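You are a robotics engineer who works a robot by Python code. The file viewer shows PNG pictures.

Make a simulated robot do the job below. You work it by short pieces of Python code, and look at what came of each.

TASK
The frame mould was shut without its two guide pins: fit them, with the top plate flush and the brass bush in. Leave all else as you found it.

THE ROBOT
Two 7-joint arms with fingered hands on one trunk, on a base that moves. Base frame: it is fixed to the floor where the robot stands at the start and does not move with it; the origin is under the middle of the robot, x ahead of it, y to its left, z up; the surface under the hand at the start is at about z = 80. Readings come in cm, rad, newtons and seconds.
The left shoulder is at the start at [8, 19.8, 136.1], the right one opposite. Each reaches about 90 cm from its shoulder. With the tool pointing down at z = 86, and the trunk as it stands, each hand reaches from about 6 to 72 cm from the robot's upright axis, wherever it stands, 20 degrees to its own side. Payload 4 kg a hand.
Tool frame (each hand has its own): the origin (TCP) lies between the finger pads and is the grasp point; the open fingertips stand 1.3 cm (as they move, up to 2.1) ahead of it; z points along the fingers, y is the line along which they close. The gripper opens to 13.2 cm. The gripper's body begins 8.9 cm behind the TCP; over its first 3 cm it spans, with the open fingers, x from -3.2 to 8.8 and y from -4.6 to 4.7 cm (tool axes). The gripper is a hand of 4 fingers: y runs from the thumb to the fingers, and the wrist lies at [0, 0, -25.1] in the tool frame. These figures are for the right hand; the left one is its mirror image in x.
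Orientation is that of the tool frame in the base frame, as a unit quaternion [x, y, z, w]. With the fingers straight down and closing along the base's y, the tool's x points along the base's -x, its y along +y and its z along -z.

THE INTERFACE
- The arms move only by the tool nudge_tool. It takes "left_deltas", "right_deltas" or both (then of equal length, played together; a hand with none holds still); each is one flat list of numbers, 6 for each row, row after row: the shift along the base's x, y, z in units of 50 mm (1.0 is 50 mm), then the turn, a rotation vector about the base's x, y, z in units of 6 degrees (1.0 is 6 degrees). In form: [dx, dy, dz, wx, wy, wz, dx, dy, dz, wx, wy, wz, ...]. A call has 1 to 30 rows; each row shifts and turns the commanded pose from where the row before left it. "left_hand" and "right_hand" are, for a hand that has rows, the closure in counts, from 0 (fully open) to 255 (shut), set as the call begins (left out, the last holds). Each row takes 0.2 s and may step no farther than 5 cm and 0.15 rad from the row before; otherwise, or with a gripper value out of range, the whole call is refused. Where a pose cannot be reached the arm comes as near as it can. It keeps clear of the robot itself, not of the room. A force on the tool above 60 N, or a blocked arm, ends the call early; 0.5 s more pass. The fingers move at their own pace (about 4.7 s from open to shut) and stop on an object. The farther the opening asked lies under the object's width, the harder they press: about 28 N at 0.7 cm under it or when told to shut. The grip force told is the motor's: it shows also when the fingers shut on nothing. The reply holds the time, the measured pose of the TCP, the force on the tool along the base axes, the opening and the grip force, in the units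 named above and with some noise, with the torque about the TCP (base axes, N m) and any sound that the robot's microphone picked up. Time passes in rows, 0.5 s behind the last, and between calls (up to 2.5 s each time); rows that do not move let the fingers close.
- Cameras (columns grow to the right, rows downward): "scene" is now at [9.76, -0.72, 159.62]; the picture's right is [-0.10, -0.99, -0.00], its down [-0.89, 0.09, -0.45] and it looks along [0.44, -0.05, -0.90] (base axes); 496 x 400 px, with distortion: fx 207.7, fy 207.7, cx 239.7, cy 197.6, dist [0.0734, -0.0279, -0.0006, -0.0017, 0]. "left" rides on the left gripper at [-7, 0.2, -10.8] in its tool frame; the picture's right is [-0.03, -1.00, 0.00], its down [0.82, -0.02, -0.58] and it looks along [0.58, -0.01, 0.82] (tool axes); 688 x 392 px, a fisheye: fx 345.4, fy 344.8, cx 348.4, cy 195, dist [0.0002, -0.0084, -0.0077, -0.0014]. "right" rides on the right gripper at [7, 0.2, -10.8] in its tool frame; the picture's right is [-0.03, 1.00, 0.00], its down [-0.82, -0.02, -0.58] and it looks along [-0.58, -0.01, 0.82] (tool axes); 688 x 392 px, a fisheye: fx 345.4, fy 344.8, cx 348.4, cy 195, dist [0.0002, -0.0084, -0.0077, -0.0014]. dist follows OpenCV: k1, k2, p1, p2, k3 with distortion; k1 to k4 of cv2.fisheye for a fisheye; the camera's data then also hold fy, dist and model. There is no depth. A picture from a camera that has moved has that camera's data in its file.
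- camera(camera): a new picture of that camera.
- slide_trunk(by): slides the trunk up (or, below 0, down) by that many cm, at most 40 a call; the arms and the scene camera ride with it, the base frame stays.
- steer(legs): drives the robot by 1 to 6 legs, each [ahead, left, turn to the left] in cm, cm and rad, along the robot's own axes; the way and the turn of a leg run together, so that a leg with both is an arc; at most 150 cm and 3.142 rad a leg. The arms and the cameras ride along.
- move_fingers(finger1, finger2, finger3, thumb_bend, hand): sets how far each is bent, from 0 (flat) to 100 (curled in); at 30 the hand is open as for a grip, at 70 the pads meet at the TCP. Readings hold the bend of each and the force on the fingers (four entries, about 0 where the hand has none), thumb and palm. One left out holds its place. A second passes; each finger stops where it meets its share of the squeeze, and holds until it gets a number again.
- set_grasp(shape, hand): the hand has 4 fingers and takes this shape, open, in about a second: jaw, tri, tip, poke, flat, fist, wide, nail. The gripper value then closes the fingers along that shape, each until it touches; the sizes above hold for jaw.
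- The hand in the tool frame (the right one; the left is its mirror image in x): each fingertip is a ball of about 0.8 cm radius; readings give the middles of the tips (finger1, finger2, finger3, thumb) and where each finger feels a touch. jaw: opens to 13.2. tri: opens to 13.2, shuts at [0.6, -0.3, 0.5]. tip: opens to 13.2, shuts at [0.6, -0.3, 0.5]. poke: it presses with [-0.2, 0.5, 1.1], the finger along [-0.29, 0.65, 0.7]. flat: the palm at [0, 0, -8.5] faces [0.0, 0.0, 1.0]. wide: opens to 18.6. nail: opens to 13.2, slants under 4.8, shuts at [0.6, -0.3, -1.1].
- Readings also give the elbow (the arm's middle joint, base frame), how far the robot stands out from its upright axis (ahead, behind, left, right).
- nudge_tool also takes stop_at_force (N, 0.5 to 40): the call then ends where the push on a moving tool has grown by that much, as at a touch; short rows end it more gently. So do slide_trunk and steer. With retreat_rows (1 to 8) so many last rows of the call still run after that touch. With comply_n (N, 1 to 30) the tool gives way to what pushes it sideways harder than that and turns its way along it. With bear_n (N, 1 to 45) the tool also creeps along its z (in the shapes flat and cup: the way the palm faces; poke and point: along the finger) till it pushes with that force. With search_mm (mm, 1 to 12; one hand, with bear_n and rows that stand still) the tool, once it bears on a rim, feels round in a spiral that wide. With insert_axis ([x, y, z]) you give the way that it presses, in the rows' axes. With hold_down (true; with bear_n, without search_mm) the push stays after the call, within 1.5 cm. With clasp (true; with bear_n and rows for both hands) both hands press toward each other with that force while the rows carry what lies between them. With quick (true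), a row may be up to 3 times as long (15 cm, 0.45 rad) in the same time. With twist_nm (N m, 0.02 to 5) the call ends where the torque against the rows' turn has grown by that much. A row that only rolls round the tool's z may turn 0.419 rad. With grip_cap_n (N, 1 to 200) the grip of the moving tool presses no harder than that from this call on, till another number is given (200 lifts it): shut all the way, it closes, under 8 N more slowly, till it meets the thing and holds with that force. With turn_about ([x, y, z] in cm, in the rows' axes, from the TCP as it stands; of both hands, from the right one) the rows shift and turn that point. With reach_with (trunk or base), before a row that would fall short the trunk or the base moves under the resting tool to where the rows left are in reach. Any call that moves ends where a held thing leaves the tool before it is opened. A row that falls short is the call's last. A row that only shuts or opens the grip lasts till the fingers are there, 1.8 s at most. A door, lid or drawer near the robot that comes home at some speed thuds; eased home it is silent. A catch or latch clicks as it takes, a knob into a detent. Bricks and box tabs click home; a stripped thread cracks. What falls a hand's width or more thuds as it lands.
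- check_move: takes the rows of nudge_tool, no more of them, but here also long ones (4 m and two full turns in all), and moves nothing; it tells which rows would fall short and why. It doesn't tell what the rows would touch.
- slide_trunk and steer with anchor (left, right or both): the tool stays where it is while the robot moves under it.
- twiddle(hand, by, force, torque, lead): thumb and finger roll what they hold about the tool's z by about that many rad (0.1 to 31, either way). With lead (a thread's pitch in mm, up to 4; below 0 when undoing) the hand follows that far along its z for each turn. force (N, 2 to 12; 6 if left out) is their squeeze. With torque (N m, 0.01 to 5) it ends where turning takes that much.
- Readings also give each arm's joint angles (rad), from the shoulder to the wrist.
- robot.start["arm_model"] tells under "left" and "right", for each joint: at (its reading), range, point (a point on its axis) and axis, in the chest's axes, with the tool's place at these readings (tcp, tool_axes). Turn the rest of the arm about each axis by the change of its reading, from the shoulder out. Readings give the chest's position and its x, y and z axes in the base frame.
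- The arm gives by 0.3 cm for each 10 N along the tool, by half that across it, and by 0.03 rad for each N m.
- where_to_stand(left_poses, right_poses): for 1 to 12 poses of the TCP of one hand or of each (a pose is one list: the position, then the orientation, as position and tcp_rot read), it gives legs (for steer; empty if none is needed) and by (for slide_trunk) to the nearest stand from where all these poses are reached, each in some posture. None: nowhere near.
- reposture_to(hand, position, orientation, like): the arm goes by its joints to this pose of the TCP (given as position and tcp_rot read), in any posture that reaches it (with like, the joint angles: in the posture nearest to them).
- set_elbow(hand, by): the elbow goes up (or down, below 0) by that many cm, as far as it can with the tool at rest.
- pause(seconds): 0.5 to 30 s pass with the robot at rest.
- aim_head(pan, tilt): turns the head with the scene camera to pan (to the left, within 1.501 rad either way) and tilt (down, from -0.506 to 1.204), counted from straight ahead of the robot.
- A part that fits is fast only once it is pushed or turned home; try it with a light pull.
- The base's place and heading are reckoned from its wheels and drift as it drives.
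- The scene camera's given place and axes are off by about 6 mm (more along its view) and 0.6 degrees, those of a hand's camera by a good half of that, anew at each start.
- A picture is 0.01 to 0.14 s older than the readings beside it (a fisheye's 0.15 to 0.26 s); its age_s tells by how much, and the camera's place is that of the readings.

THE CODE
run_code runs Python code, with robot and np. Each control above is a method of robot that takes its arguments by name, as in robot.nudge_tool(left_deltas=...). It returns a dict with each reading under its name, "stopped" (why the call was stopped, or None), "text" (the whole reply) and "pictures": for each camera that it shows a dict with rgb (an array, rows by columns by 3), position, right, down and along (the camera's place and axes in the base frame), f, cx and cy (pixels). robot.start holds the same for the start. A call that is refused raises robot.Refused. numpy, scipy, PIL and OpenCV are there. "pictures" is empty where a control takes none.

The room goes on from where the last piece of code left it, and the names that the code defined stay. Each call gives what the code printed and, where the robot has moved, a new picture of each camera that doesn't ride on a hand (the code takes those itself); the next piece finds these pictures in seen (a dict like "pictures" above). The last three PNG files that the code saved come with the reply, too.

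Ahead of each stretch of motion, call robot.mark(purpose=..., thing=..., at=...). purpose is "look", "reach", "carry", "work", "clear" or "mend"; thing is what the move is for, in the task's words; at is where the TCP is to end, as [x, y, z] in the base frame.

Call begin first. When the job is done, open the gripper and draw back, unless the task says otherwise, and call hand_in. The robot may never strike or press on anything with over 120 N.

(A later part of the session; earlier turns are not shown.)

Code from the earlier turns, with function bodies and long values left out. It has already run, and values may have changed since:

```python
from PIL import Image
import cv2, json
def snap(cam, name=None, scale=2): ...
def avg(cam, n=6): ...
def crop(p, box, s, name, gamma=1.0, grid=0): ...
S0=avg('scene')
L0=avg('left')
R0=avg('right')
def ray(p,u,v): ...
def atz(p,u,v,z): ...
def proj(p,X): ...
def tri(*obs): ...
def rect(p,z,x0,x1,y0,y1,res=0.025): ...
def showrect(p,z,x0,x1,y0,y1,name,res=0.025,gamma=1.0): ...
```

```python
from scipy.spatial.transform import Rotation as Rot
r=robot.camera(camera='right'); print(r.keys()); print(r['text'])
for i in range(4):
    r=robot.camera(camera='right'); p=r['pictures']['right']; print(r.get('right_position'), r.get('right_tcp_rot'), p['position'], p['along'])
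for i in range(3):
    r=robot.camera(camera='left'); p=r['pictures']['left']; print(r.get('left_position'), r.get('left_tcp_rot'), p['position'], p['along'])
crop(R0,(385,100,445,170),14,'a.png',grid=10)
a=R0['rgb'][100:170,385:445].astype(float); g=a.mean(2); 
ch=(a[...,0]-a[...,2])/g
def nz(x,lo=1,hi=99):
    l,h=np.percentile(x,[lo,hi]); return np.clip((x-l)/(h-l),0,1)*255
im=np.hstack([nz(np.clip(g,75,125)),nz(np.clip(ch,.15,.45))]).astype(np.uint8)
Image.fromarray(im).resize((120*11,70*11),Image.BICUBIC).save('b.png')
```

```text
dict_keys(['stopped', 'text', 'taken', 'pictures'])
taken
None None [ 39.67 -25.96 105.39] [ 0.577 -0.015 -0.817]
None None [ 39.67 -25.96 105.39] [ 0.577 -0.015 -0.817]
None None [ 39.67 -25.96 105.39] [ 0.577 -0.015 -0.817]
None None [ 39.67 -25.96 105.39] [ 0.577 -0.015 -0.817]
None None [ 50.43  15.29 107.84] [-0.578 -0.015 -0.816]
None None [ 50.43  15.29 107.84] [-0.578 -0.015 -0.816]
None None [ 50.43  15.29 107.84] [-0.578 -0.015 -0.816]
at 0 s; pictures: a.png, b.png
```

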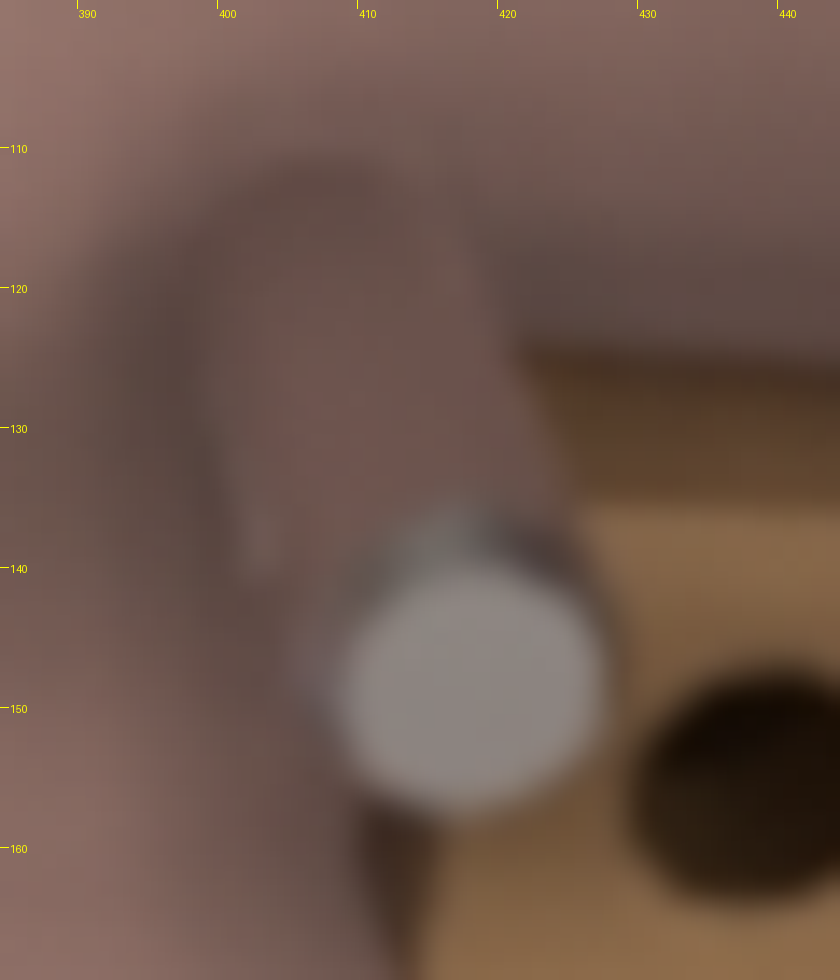

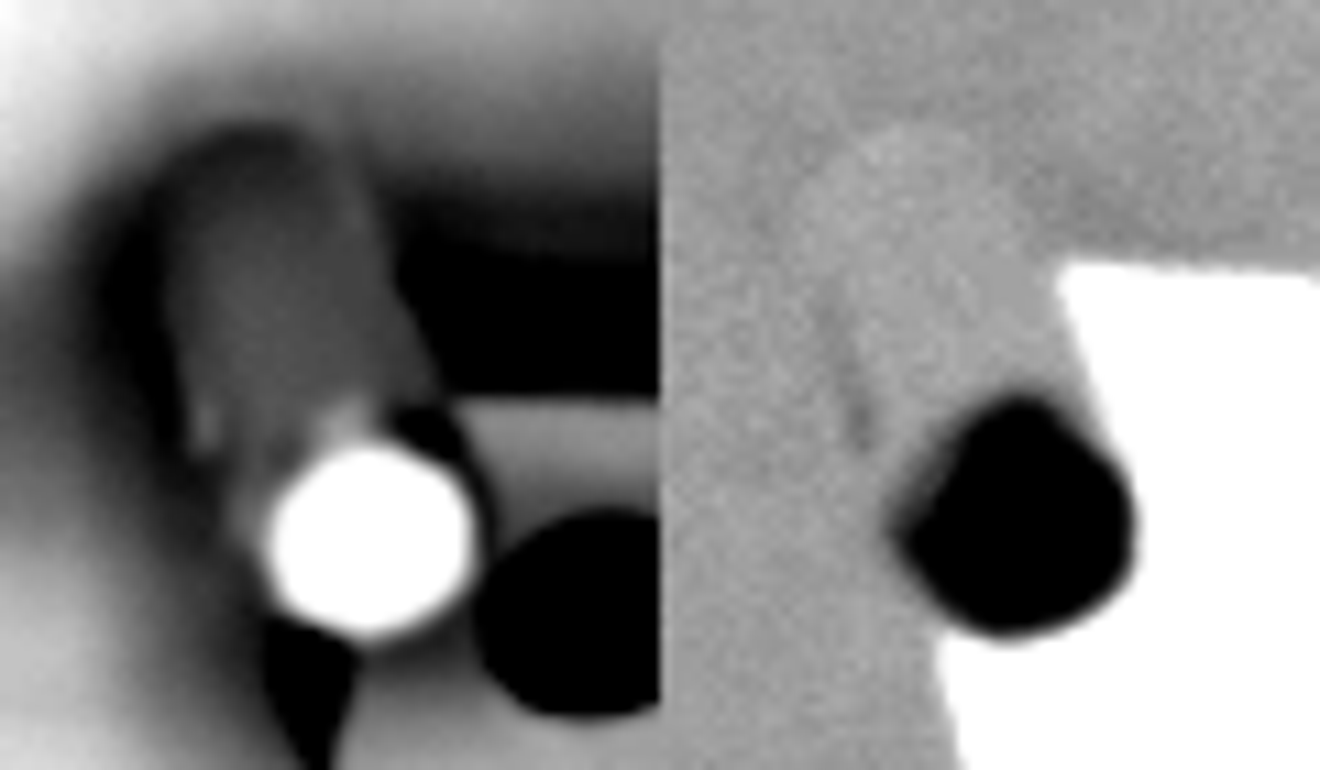

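```python
import time
def avgf(cam,n=30):
    ps=[robot.camera(camera=cam)['pictures'][cam] for _ in range(n)]
    p=dict(ps[-1]); p['F']=np.mean([q['rgb'].astype(np.float32) for q in ps],axis=0); p['rgb']=p['F'].round().astype(np.uint8)
    return p
t=time.time(); R0=avgf('right'); L0=avgf('left'); print(time.time()-t)
from scipy.ndimage import gaussian_filter
def deconv(F,s=1.3,it=25):
    F=F.astype(np.float32)+1; u=F.copy()
    for _ in range(it):
        u*=cv2.GaussianBlur(F/(cv2.GaussianBlur(u,(0,0),s)+1e-6),(0,0),s)
    return u-1
def side(p,xy,z0,z1,w=2.0,res=0.01,F=None):
    d=np.array(xy)-p['position'][:2]; d/=np.linalg.norm(d); e=np.array([d[1],-d[0]])
    s=np.arange(-w,w,res); z=np.arange(z1,z0,-res); S,Z=np.meshgrid(s,z)
    P=np.stack([xy[0]+S.ravel()*e[0],xy[1]+S.ravel()*e[1],Z.ravel()],1)
    uv=proj(p,P).astype(np.float32).reshape(S.shape+(2,))
    return cv2.remap(p['F'] if F is None else F,uv[...,0],uv[...,1],cv2.INTER_CUBIC)
def showside(p,xy,z0,z1,lo=50,hi=150,w=2.0,res=.012,F=None):
    a=side(p,xy,z0,z1,w,res,F); a=np.ascontiguousarray(np.clip((a-lo)/(hi-lo)*255,0,255).astype(np.uint8))
    for z in range(int(np.ceil(z0)),int(z1)+1):
        r=int(round((z1-z)/res)); cv2.putText(a,str(z),(2,r+4),0,.4,(255,255,0),1)
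        for s in np.arange(-int(w*2)/2,w,.5): cv2.circle(a,(int(round((s+w)/res)),r),1 if abs(s)>.01 else 2,(0,255,255),-1)
    return a
DR=deconv(R0['F'],1.4); DL=deconv(L0['F'],1.0)
a=showside(R0,(50.4,-21.5),77,88,60,135,F=DR); b=showside(L0,(53.2,-11.8),77,88,40,150,F=DL)
Image.fromarray(np.hstack([a,b])).save('a.png')
q=dict(R0); q['rgb']=np.clip((DR-50)*2.5,0,255).astype(np.uint8); crop(q,(385,100,545,200),9,'b.png',grid=10)
q=dict(L0); q['rgb']=np.clip((DL-30)*2,0,255).astype(np.uint8); crop(q,(610,0,688,80),13,'c.png',grid=10)
```

```text
23.466723918914795
at 0 s; pictures: a.png, b.png, c.png
```

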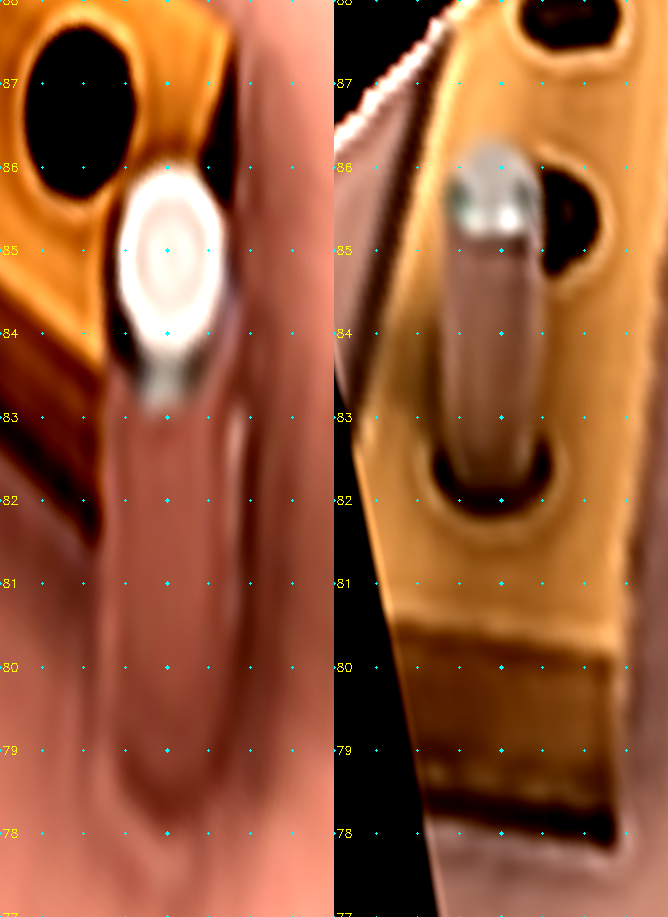

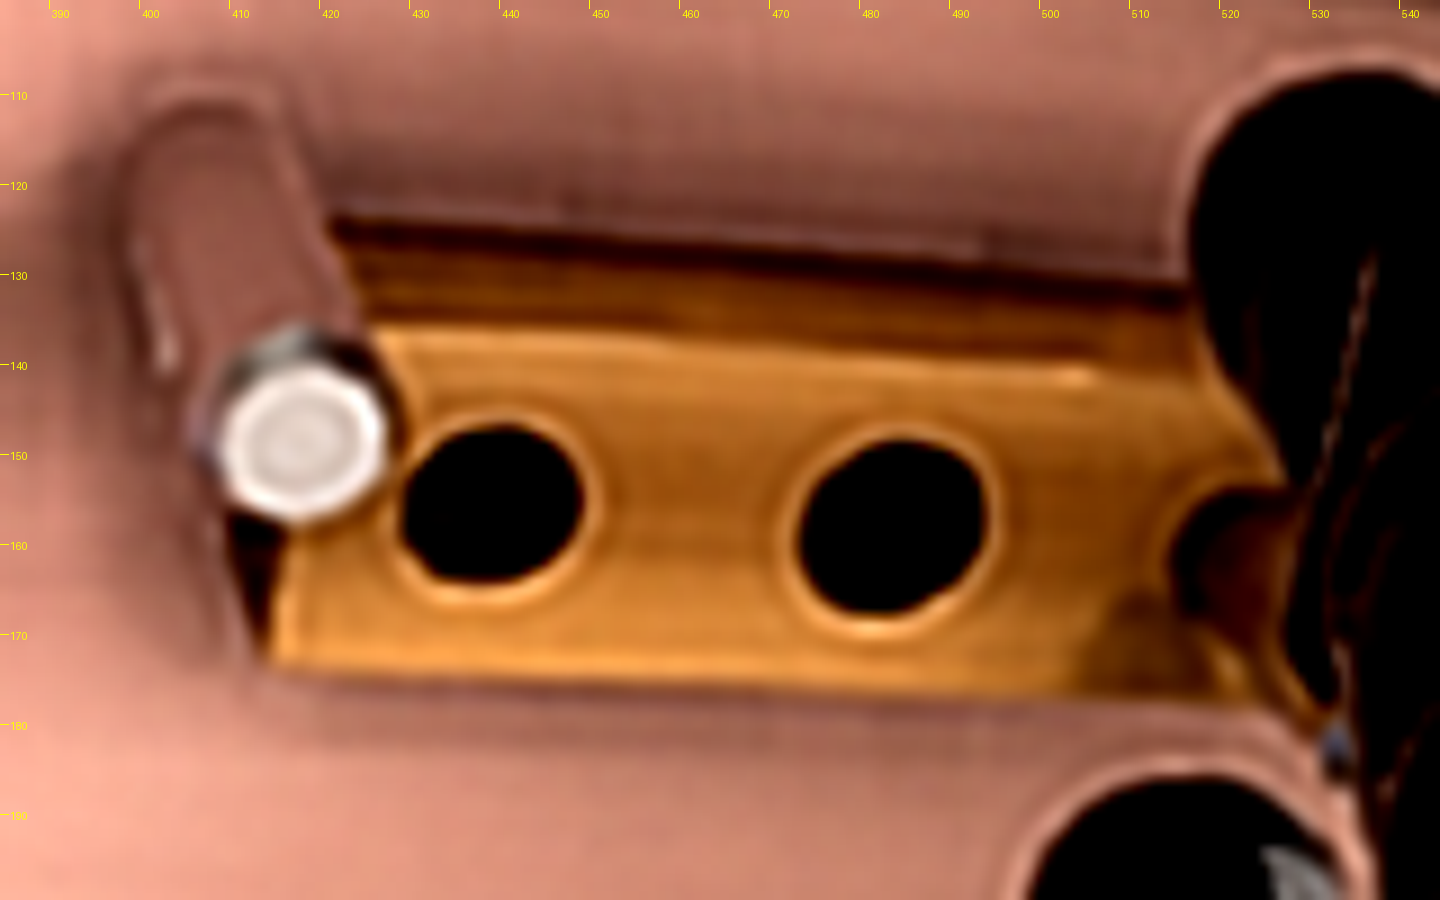

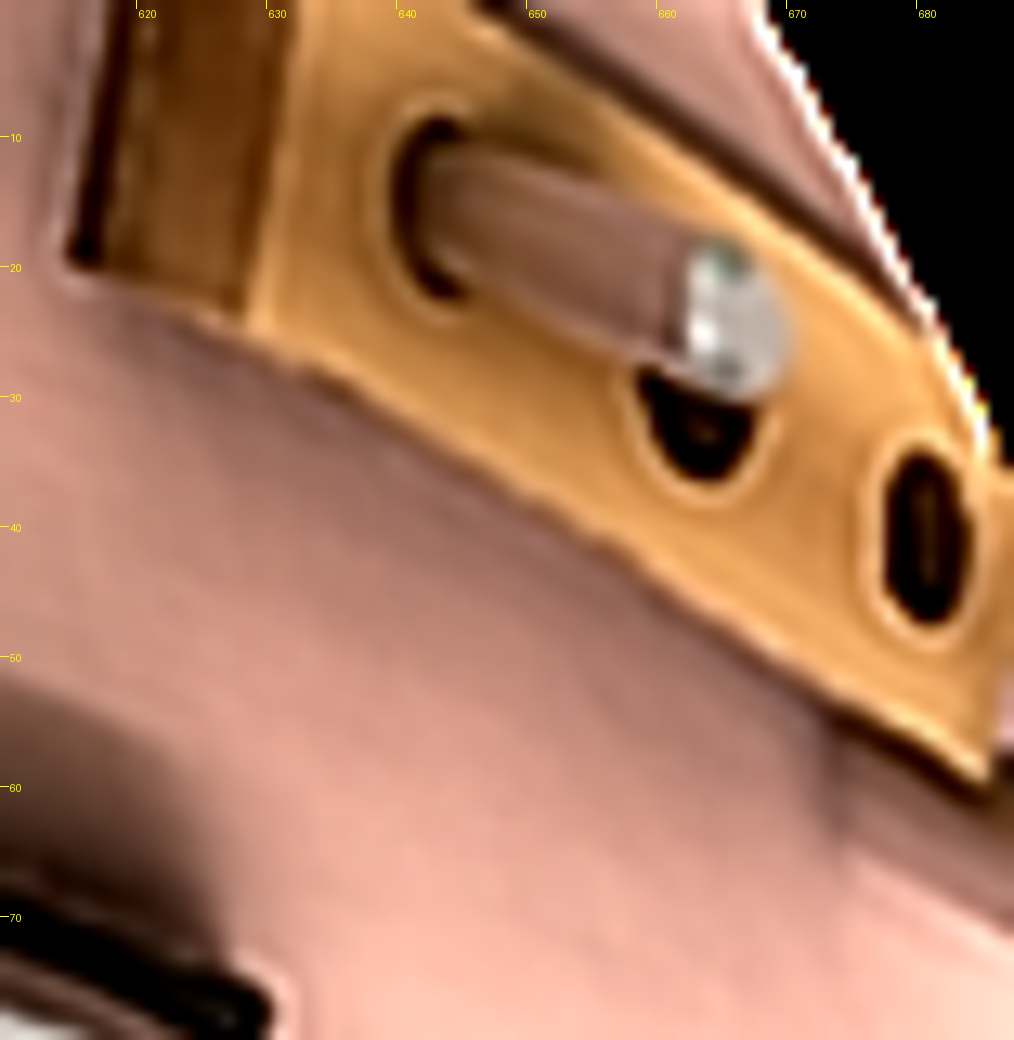

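```python
from scipy.ndimage import map_coordinates
from scipy.optimize import least_squares
def camray(p,uv):
    K=np.array([[p['f'],0,p['cx']],[0,p.get('fy',p['f']),p['cy']],[0,0,1]])
    pt=np.array(uv,float).reshape(-1,1,2)
    n=cv2.fisheye.undistortPoints(pt,K,np.array(p['dist'],float).reshape(4,1)).reshape(-1,2) if p['model']=='fisheye' else cv2.undistortPoints(pt,K,np.array(p['dist'],float)).reshape(-1,2)
    d=np.c_[n,np.ones(len(n))]; return d/np.linalg.norm(d,axis=1)[:,None]
def radial_edges(p,c,r0,r1,angs,sign=1,G=None):
    G=p['F'].mean(2) if G is None else G; out=[]
    rs=np.arange(r0,r1,.1)
    for a in np.radians(angs):
        v=map_coordinates(G,[c[1]+rs*np.sin(a),c[0]+rs*np.cos(a)],order=3,mode='nearest')
        g=gaussian_filter(np.gradient(v),5)*sign; i=np.argmax(g)
        if 3<i<len(rs)-4: out.append([c[0]+rs[i]*np.cos(a),c[1]+rs[i]*np.sin(a)])
    return np.array(out)
def cone(p,pts):
    d=camray(p,pts); n=np.linalg.lstsq(d,np.ones(len(d)),rcond=None)[0]
    c=1/np.linalg.norm(n); return n*c, np.arccos(c), np.std(np.arccos(d@(n*c)))*345
tipsR={'f1':((535,126),range(150,310,6),(1.8,7.41,.5)),'f2':((517,203),range(150,320,6),(-1.78,7.41,.5)),'f3':((183,210),range(230,390,6),(-1.78,-7.41,.5)),'th':((159,136),range(230,390,6),(1.8,-7.41,.5))}
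tipsL={'f1':((163,136),range(240,390,6),(-1.8,7.41,.5)),'f2':((184,211),range(240,390,6),(1.78,7.41,.5)),'f3':((514,217),range(150,290,6),(1.78,-7.41,.5)),'th':((538,144),range(150,310,6),(-1.8,-7.41,.5))}
E={}
from PIL import ImageDraw
ims=[]
for nm,p,T in(('R',R0,tipsR),('L',L0,tipsL)):
    row=[]
    for k,(c,an,X) in T.items():
        pts=radial_edges(p,c,11,25,list(an)); E[nm,k]=pts
        n,al,s=cone(p,pts)
        cam=np.array([7 if nm=='R' else -7,.2,-10.8]); D=np.linalg.norm(np.array(X)-cam)
        print(nm,k,n,'rad',round(np.sin(al)*D,3),'res',round(s,2))
        b=(c[0]-35,c[1]-30,c[0]+35,c[1]+40); im=Image.fromarray((255*(p['rgb']/255)**.7).astype(np.uint8)).crop(b).resize((350,350),Image.BICUBIC); d=ImageDraw.Draw(im)
        for u,v in pts: x=(u-b[0]+.5)*5;y=(v-b[1]+.5)*5; d.ellipse([x-1,y-1,x+1,y+1],fill=(0,255,0))
        row.append(np.array(im))
    ims.append(np.hstack(row))
Image.fromarray(np.vstack(ims)).save('a.png')
def circ(p,c,r0,r1,z,sign=1,angs=range(0,360,10),G=None):
    pts=radial_edges(p,c,r0,r1,list(angs),sign,G); P=np.array([atz(p,u,v,z)[:2] for u,v in pts])
    f=least_squares(lambda x:np.linalg.norm(P-x[:2],axis=1)-x[2],[*P.mean(0),.7],loss='soft_l1',f_scale=.02)
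    uv=proj(p,[*f.x[:2],z])[0]
    return dict(xy=f.x[:2].round(3),d=round(2*f.x[2],3),res=round(float(np.std(f.fun)),3),uv=uv.round(2))
print('big R',circ(R0,(591.2,77),3,15,85)); print('big L',circ(L0,(625.6,102.7),2,11,85)); print('small L',circ(L0,(425.6,156.6),3,12,85))
print('blockR',circ(R0,(439,155.5),4,13,82.2),'\nblockM',circ(R0,(483.7,158.3),4,15,82.2)); print('pin top',circ(R0,(417.8,148.7),4,13,85,-1))
```

```text
R f1 [ 0.513 -0.187  0.838] rad 0.775 res 0.24
R f2 [0.467 0.026 0.884] rad 0.831 res 0.18
R f3 [-0.463  0.045  0.885] rad 0.806 res 0.13
R th [-0.521 -0.16   0.838] rad 0.781 res 0.12
L f1 [-0.513 -0.158  0.844] rad 0.79 res 0.17
L f2 [-0.464  0.049  0.884] rad 0.812 res 0.16
L f3 [0.463 0.063 0.884] rad 0.799 res 0.12
L th [ 0.518 -0.143  0.843] rad 0.723 res 1.7
big R {'xy': array([44.32 , -8.908]), 'd': np.float64(1.535), 'res': 0.008, 'uv': array([591.35,  77.17])}
big L {'xy': array([44.711, -9.098]), 'd': np.float64(1.557), 'res': 0.013, 'uv': array([625.68, 102.88])}
small L {'xy': array([37.994,  9.036]), 'd': np.float64(1.173), 'res': 0.014, 'uv': array([425.73, 156.81])}
blockR {'xy': array([ 52.511, -19.218]), 'd': np.float64(1.52), 'res': 0.015, 'uv': array([439.1 , 156.03])} 
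blockM {'xy': array([ 52.733, -15.406]), 'd': np.float64(1.727), 'res': 0.01, 'uv': array([483.56, 158.48])}
pin top {'xy': array([ 50.403, -21.548]), 'd': np.float64(1.288), 'res': 0.014, 'uv': array([418.27, 148.94])}
at 0 s; pictures: a.png
```

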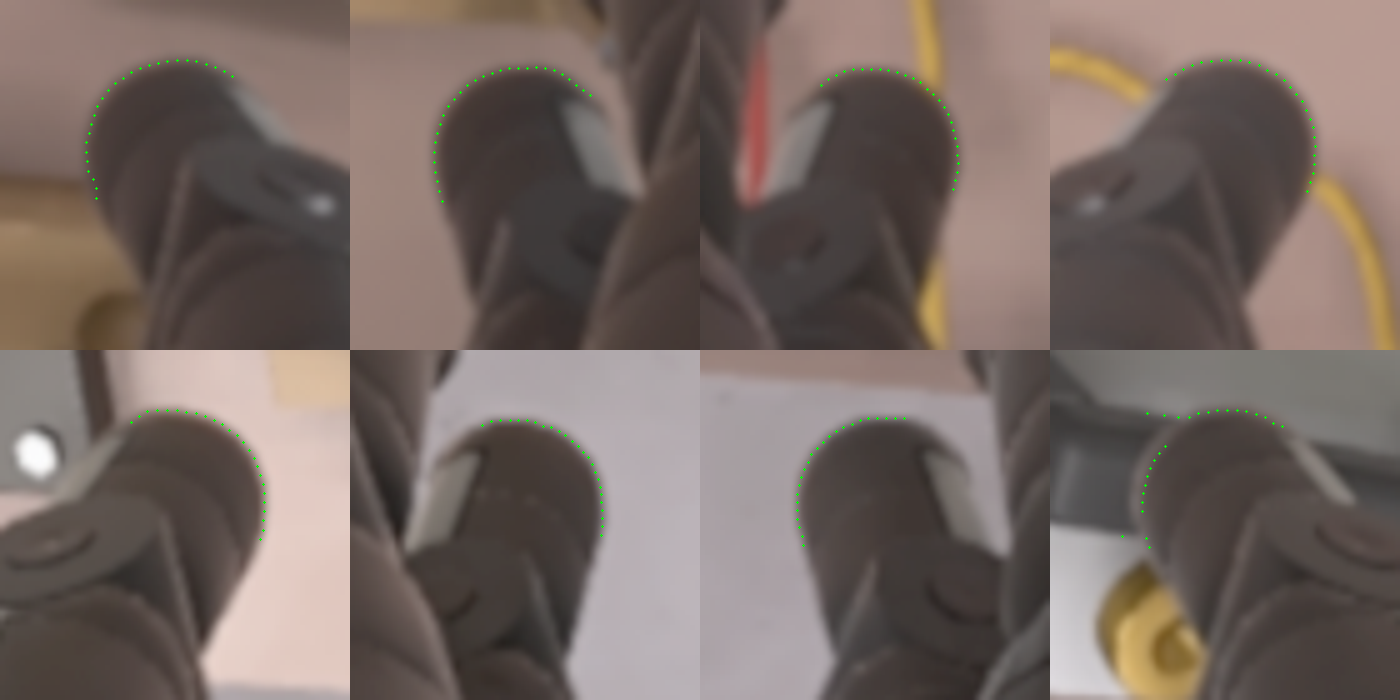

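```python
def orth(M):
    U,_,V=np.linalg.svd(M); return U@V
Rdown=Rot.from_quat([0,1,0,0]).as_matrix()
def Rc(p): return orth(np.stack([p['right'],p['down'],p['along']],1))
NOM={'R':(np.array([7,.2,-10.8]), orth(np.array([[-0.0267,1,0],[-.8163,-.0217,-.5772],[-.577,-.0155,.8166]]).T)),
     'L':(np.array([-7,.2,-10.8]), orth(np.array([[-0.0255,-1,0],[.8163,-.0207,-.5772],[.577,-.0149,.8166]]).T))}
print(Rdown.T@Rc(R0)); print(Rdown.T@Rc(L0))
E['L','th']=np.array([q for q in E['L','th'] if q[1]<128 and q[0]>531])
MOUNT={}
for nm,p,T in(('R',R0,tipsR),('L',L0,tipsL)):
    c0,M0=NOM[nm]
    def res(x):
        c=c0+x[:3]; M=Rot.from_rotvec(x[3:6]).as_matrix()@M0; out=[]
        for k,(_,_,X) in T.items():
            v=M.T@(np.array(X)-c); D=np.linalg.norm(v); d=camray(p,E[nm,k])
            out+=list((np.arccos(d@v/D)-np.arcsin(x[6]/D))*345/.8)
        return np.r_[out,x[:3]/.3,x[3:6]/.005,(x[6]-.8)/.02]
    f=least_squares(res,np.r_[np.zeros(6),.8]); C=np.linalg.inv(f.jac.T@f.jac)
    print(nm,f.x[:3],np.degrees(f.x[3:6]),f.x[6],np.std(f.fun[:-7])*.8,np.sqrt(np.diag(C)))
    MOUNT[nm]=(c0+f.x[:3],Rot.from_rotvec(f.x[3:6]).as_matrix()@M0)
```

```text
[[-0.027 -0.816 -0.577]
 [ 1.    -0.022 -0.015]
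 [ 0.    -0.577  0.817]]
[[-0.024  0.816  0.578]
 [-1.    -0.019 -0.015]
 [-0.001 -0.578  0.816]]
R [-0.369  0.075  0.09 ] [0.046 0.559 0.011] 0.8111599430309078 0.6490407820497186 [0.036 0.054 0.029 0.003 0.003 0.001 0.008]
L [0.058 0.098 0.25 ] [ 0.167 -0.589  0.133] 0.8180078025473708 0.3769929379907027 [0.039 0.06  0.042 0.003 0.004 0.002 0.011]
at 0 s; pictures: none, as the robot has not moved
```

```python
NOM['R']=(NOM['R'][0],Rdown.T@Rc(R0)); NOM['L']=(NOM['L'][0],Rdown.T@Rc(L0))
H={'R':'right','L':'left'}
def toolpose(p,nm):
    c0,M0=NOM[nm]; Rt=Rc(p)@M0.T; return p['position']-Rt@c0, Rt
def cal(p,nm):
    t,Rt=toolpose(p,nm); c,M=MOUNT[nm]; q=dict(p); W=Rt@M
    q['position']=t+Rt@c; q['right'],q['down'],q['along']=W.T; q['t']=t; q['Rt']=Rt; return q
for p,nm in((R0,'R'),(L0,'L')): print(toolpose(p,nm)[0])
print(tri((cal(L0,'L'),625.68,102.88),(cal(R0,'R'),591.35,77.17)))
print(tri((cal(L0,'L'),680.8,40.8),(cal(R0,'R'),439.1,156.03)))
print(atz(cal(R0,'R'),418.27,148.94,85))
CMD={'R':[toolpose(R0,'R')[0].copy(),Rdown.copy()],'L':[toolpose(L0,'L')[0].copy(),Rdown.copy()]}
LOG=[]
def show(r,nms='RL'):
    LOG.append(r); print('t',r['time_s'],'stopped',r['stopped'])
    for nm in nms:
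        h=H[nm]; print(nm,*[f"{k}={r.get(h+'_'+k)}" for k in['position','tcp_rot','ft_force','wrist_torque','gripper_width','grip_force','finger forces','fingertips']])
    ex=[l for l in r['text'].split('\n') if l.split(':')[0] not in robot.start]
    if ex: print(ex)
def path(nm,wps,speed=2.5,n=None,rot_step=.1):
    """wps: list of (pos, R or None); smooth rows through them"""
    P=[CMD[nm][0]]; Q=[CMD[nm][1]]
    for w in wps: P.append(np.array(w[0],float)); Q.append(Q[-1] if len(w)<2 or w[1] is None else w[1])
    L=[max(np.linalg.norm(P[i+1]-P[i])/speed,Rot.from_matrix(Q[i+1]@Q[i].T).magnitude()/rot_step,1e-6) for i in range(len(wps))]
    S=np.r_[0,np.cumsum(L)]; n=n or int(min(30,max(2,np.ceil(S[-1]))))
    u=np.arange(n+1)/n; u=.5*u+.5*(3*u**2-2*u**3); s=np.clip(u*S[-1],0,S[-1])
    from scipy.spatial.transform import Slerp
    pp=np.stack([np.interp(s,S,np.array(P)[:,k]) for k in range(3)],1); qq=Slerp(S,Rot.from_matrix(Q))(s)
    rows=np.c_[np.diff(pp,axis=0)/5,np.degrees((qq[1:]*qq[:-1].inv()).as_rotvec())/6]
    return rows,(P[-1],Q[-1])
def flat(rows): return [round(float(v),5) for v in np.ravel(rows)]
def go(nm,wps,hand=None,speed=2.5,n=None,still=0,**kw):
    rows,end=path(nm,wps,speed,n)
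    if still: rows=np.vstack([rows,np.zeros((still,6))])
    a={H[nm]+'_deltas':flat(rows)}
    if hand is not None: a[H[nm]+'_hand']=int(hand)
    r=robot.nudge_tool(**a,**kw); CMD[nm]=[end[0].copy(),end[1].copy()]; show(r,nm); return r
def chk(nm,wps):
    rows,_=path(nm,wps); print(robot.check_move(**{H[nm]+'_deltas':flat(rows)})['text'])
def yaw(d): return Rot.from_euler('z',d,degrees=True).as_matrix()@Rdown
chk('R',[((51.2,-21.2,84.5),),((51.2,-21.2,92),),((45,-9,90),),((53.6,-11,85.5),),((53,-11,92),),((38.5,9,87),)])
robot.mark(purpose='reach',thing='thick guide pin',at=[51.1,-21.2,88.5])
r=robot.set_grasp(shape='tip',hand='right'); show(r,'R')
r=go('R',[((51.1,-21.2,88.5),)],hand=175,n=12)
R1=avgf('right',12); print(toolpose(R1,'R')); crop(R1,(0,0,688,392),2,'a.png')
```

```text
[ 46.67 -26.16  94.59]
[43.43 15.09 97.04]
(array([44.7 , -8.88, 84.84]), [0.21, 0.21])
(array([ 52.88, -19.23,  82.1 ]), [0.26, 0.26])
[ 50.473 -21.532  85.   ]
right hand would fall short: row 29, 30 (row 29: the arm would meet the other arm; short by 0.4 cm and 0.0 rad; no clear posture reaches the last pose from here; it does with the base 10.0 cm ahead and 0.0 to the left; it does with the tool turned by [0.192, 0.192, 0.0] rad about the base axes; with reach_with the robot looks for a place from which the rows are in reach)
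right fingertips at the last pose, as now bent (base frame): [[36.6, 16.5, 86.5], [40.2, 16.5, 86.5], [40.2, 1.7, 86.5], [36.6, 1.7, 86.5]]
t 0.9 stopped None
R position=[46.73, -26.01, 94.4] tcp_rot=[0.0, 1.0, 0.001, -0.001] ft_force=[0.6, -0.7, 0.2] wrist_torque=[-0.01, -0.01, 0.0] gripper_width=13.18 grip_force=0.0 finger forces=[0.0, 0.1, 0.0, 0.0, 0.1, 0.0] fingertips=[[1.82, 7.39, 0.47], [-1.75, 7.41, 0.51], [-1.68, -7.45, 0.51], [1.8, -7.42, 0.45]]
t 4.3 stopped None
R position=[50.99, -20.98, 88.46] tcp_rot=[0.0, 1.0, 0.001, -0.001] ft_force=[-0.4, -0.1, -0.8] wrist_torque=[-0.02, 0.01, 0.01] gripper_width=4.14 grip_force=0.0 finger forces=[0.1, 0.0, 0.0, 0.0, 0.0, 0.0] fingertips=[[1.76, 2.87, 0.59], [-1.82, 2.95, 0.52], [-1.82, -2.88, 0.41], [1.76, -2.86, 0.51]]
["right joints allow a turn about the tool's z of: [2.443, -3.84]"]
(array([ 50.895, -21.122,  88.506]), array([[-1.   , -0.003, -0.   ],
       [-0.003,  1.   ,  0.002],
       [ 0.   ,  0.002, -1.   ]]))
at 4 s; pictures: scene, a.png
```

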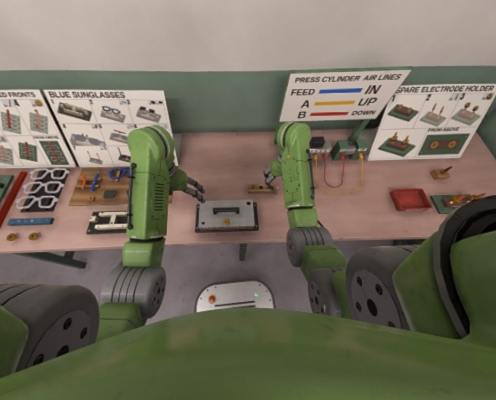

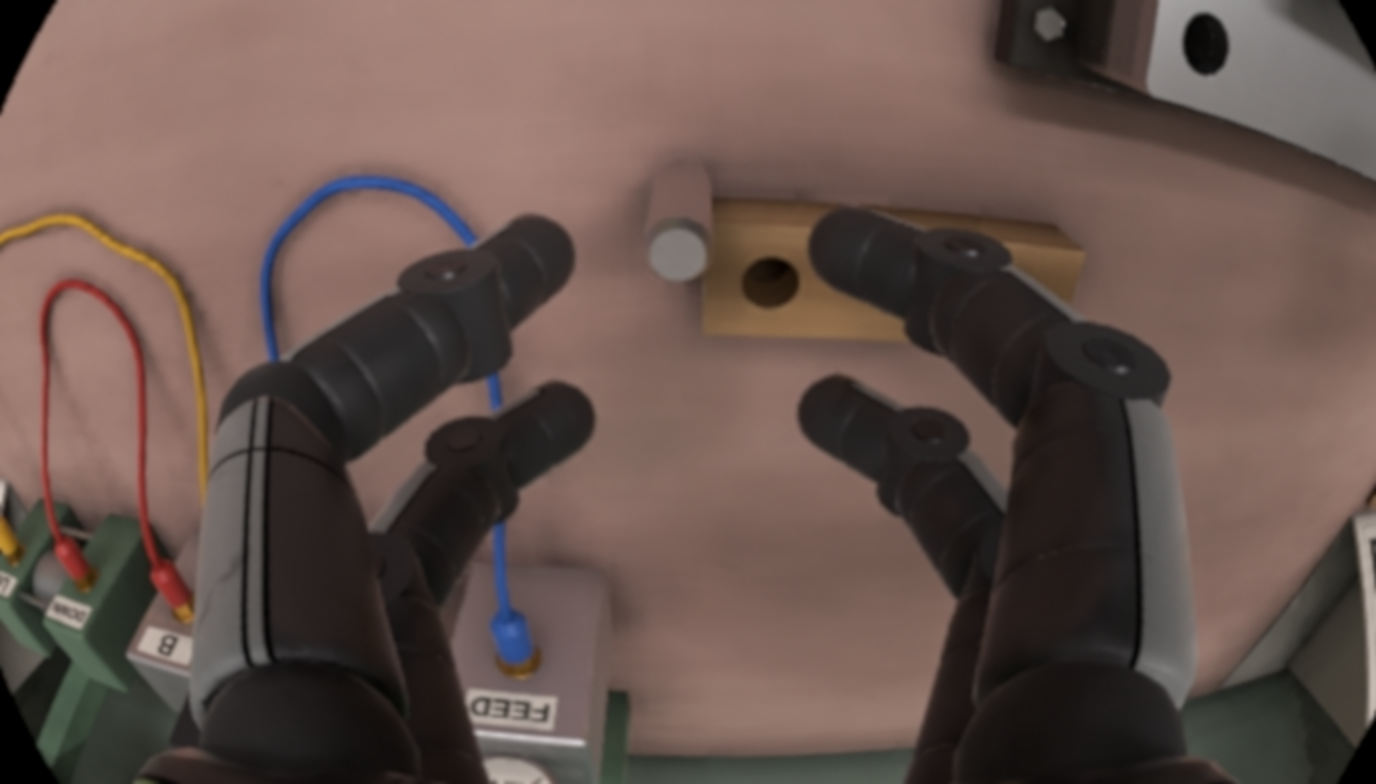

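```python
R1=avgf('right',30); S1=avgf('scene',10)
c=circ(cal(R1,'R'),(339,127),8,19,85,-1); print(c)
X,e=tri((cal(R0,'R'),418.27,148.94),(cal(R1,'R'),*c['uv'])); print('pin top',X,e)
c=circ(cal(R1,'R'),(385,141),8,19,82.1); print(c, tri((cal(R0,'R'),439.1,156.03),(cal(R1,'R'),*c['uv'])))
c=circ(cal(R1,'R'),(603,22),6,20,84.85); print(c, tri((cal(R0,'R'),591.35,77.17),(cal(R1,'R'),*c['uv'])))
D1=deconv(R1['F'],1.4)
q=dict(R1); q['rgb']=np.clip((R1['F']-50)*2.5,0,255).astype(np.uint8); crop(q,(305,65,410,175),9,'a.png',grid=10)
Image.fromarray(np.hstack([showside(cal(R1,'R'),X[:2],77,88,60,135),showside(cal(R1,'R'),X[:2],77,88,60,135,F=D1)])).save('b.png')
crop(S1,(235,165,295,205),20,'c.png',grid=10)
```

```text
{'xy': array([ 50.411, -21.461]), 'd': np.float64(1.269), 'res': 0.011, 'uv': array([338.59, 127.23])}
pin top [ 50.54 -21.48  84.79] [0.04, 0.04]
{'xy': array([ 52.551, -19.071]), 'd': np.float64(1.554), 'res': 0.008, 'uv': array([384.81, 141.16])} (array([ 52.89, -19.01,  81.48]), [0.03, 0.03])
{'xy': array([44.374, -8.66 ]), 'd': np.float64(1.597), 'res': 0.007, 'uv': array([602.76,  21.69])} (array([44.36, -9.31, 85.51]), [0.07, 0.07])
at 4 s; pictures: a.png, b.png, c.png
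```

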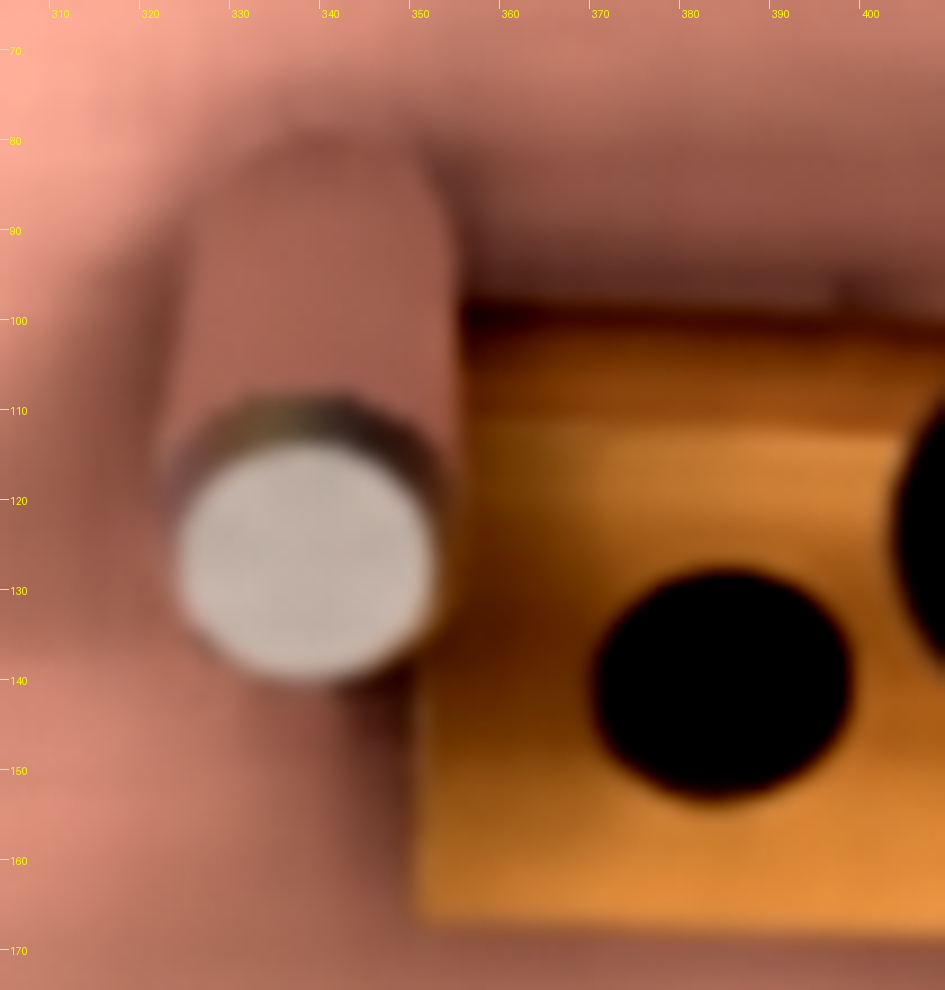

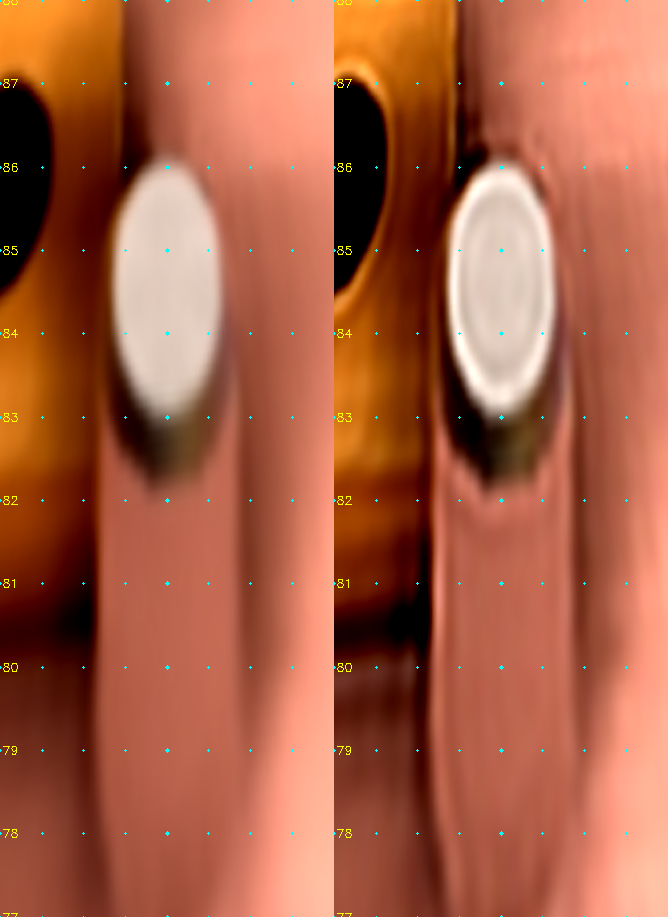

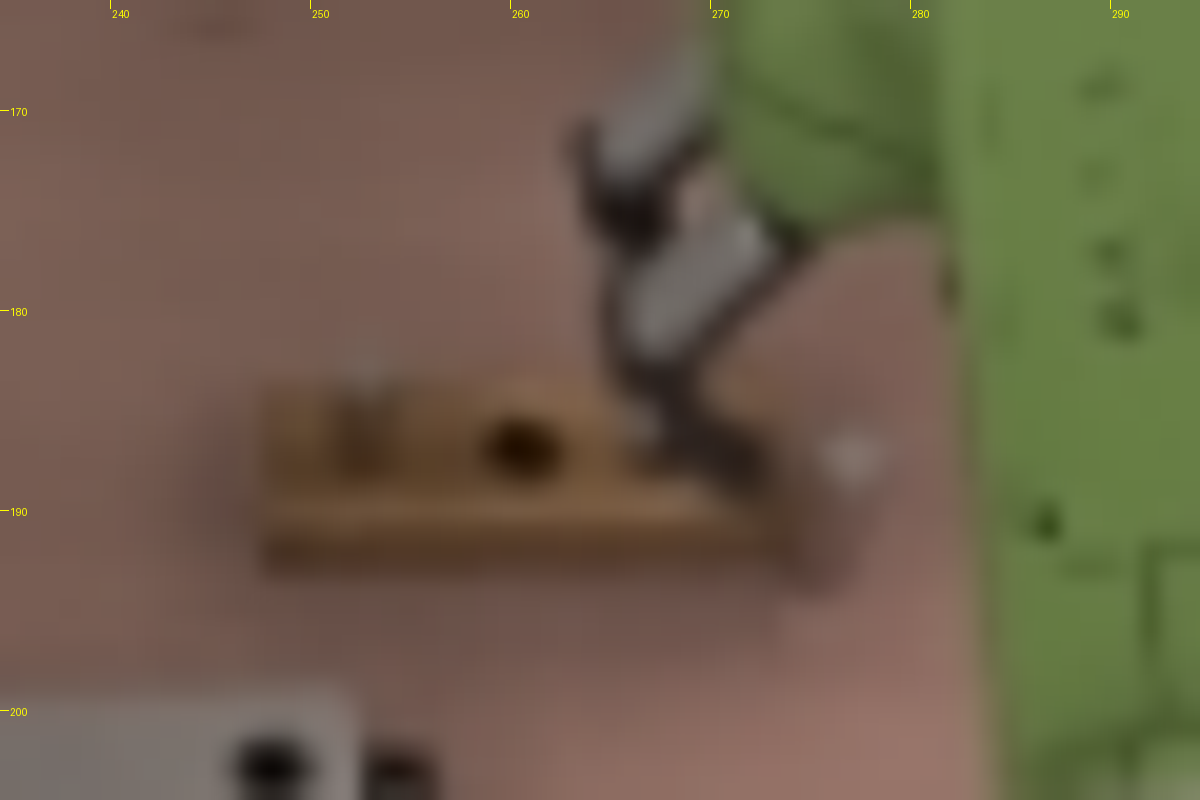

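```python
crop(R0,(170,250,380,392),6,'a.png',grid=10,gamma=.8)
crop(R1,(150,260,330,392),7,'b.png',grid=10,gamma=.8)
crop(R1,(300,0,688,200),4,'c.png',grid=10,gamma=.7)
```

```text
at 4 s; pictures: a.png, b.png, c.png
```

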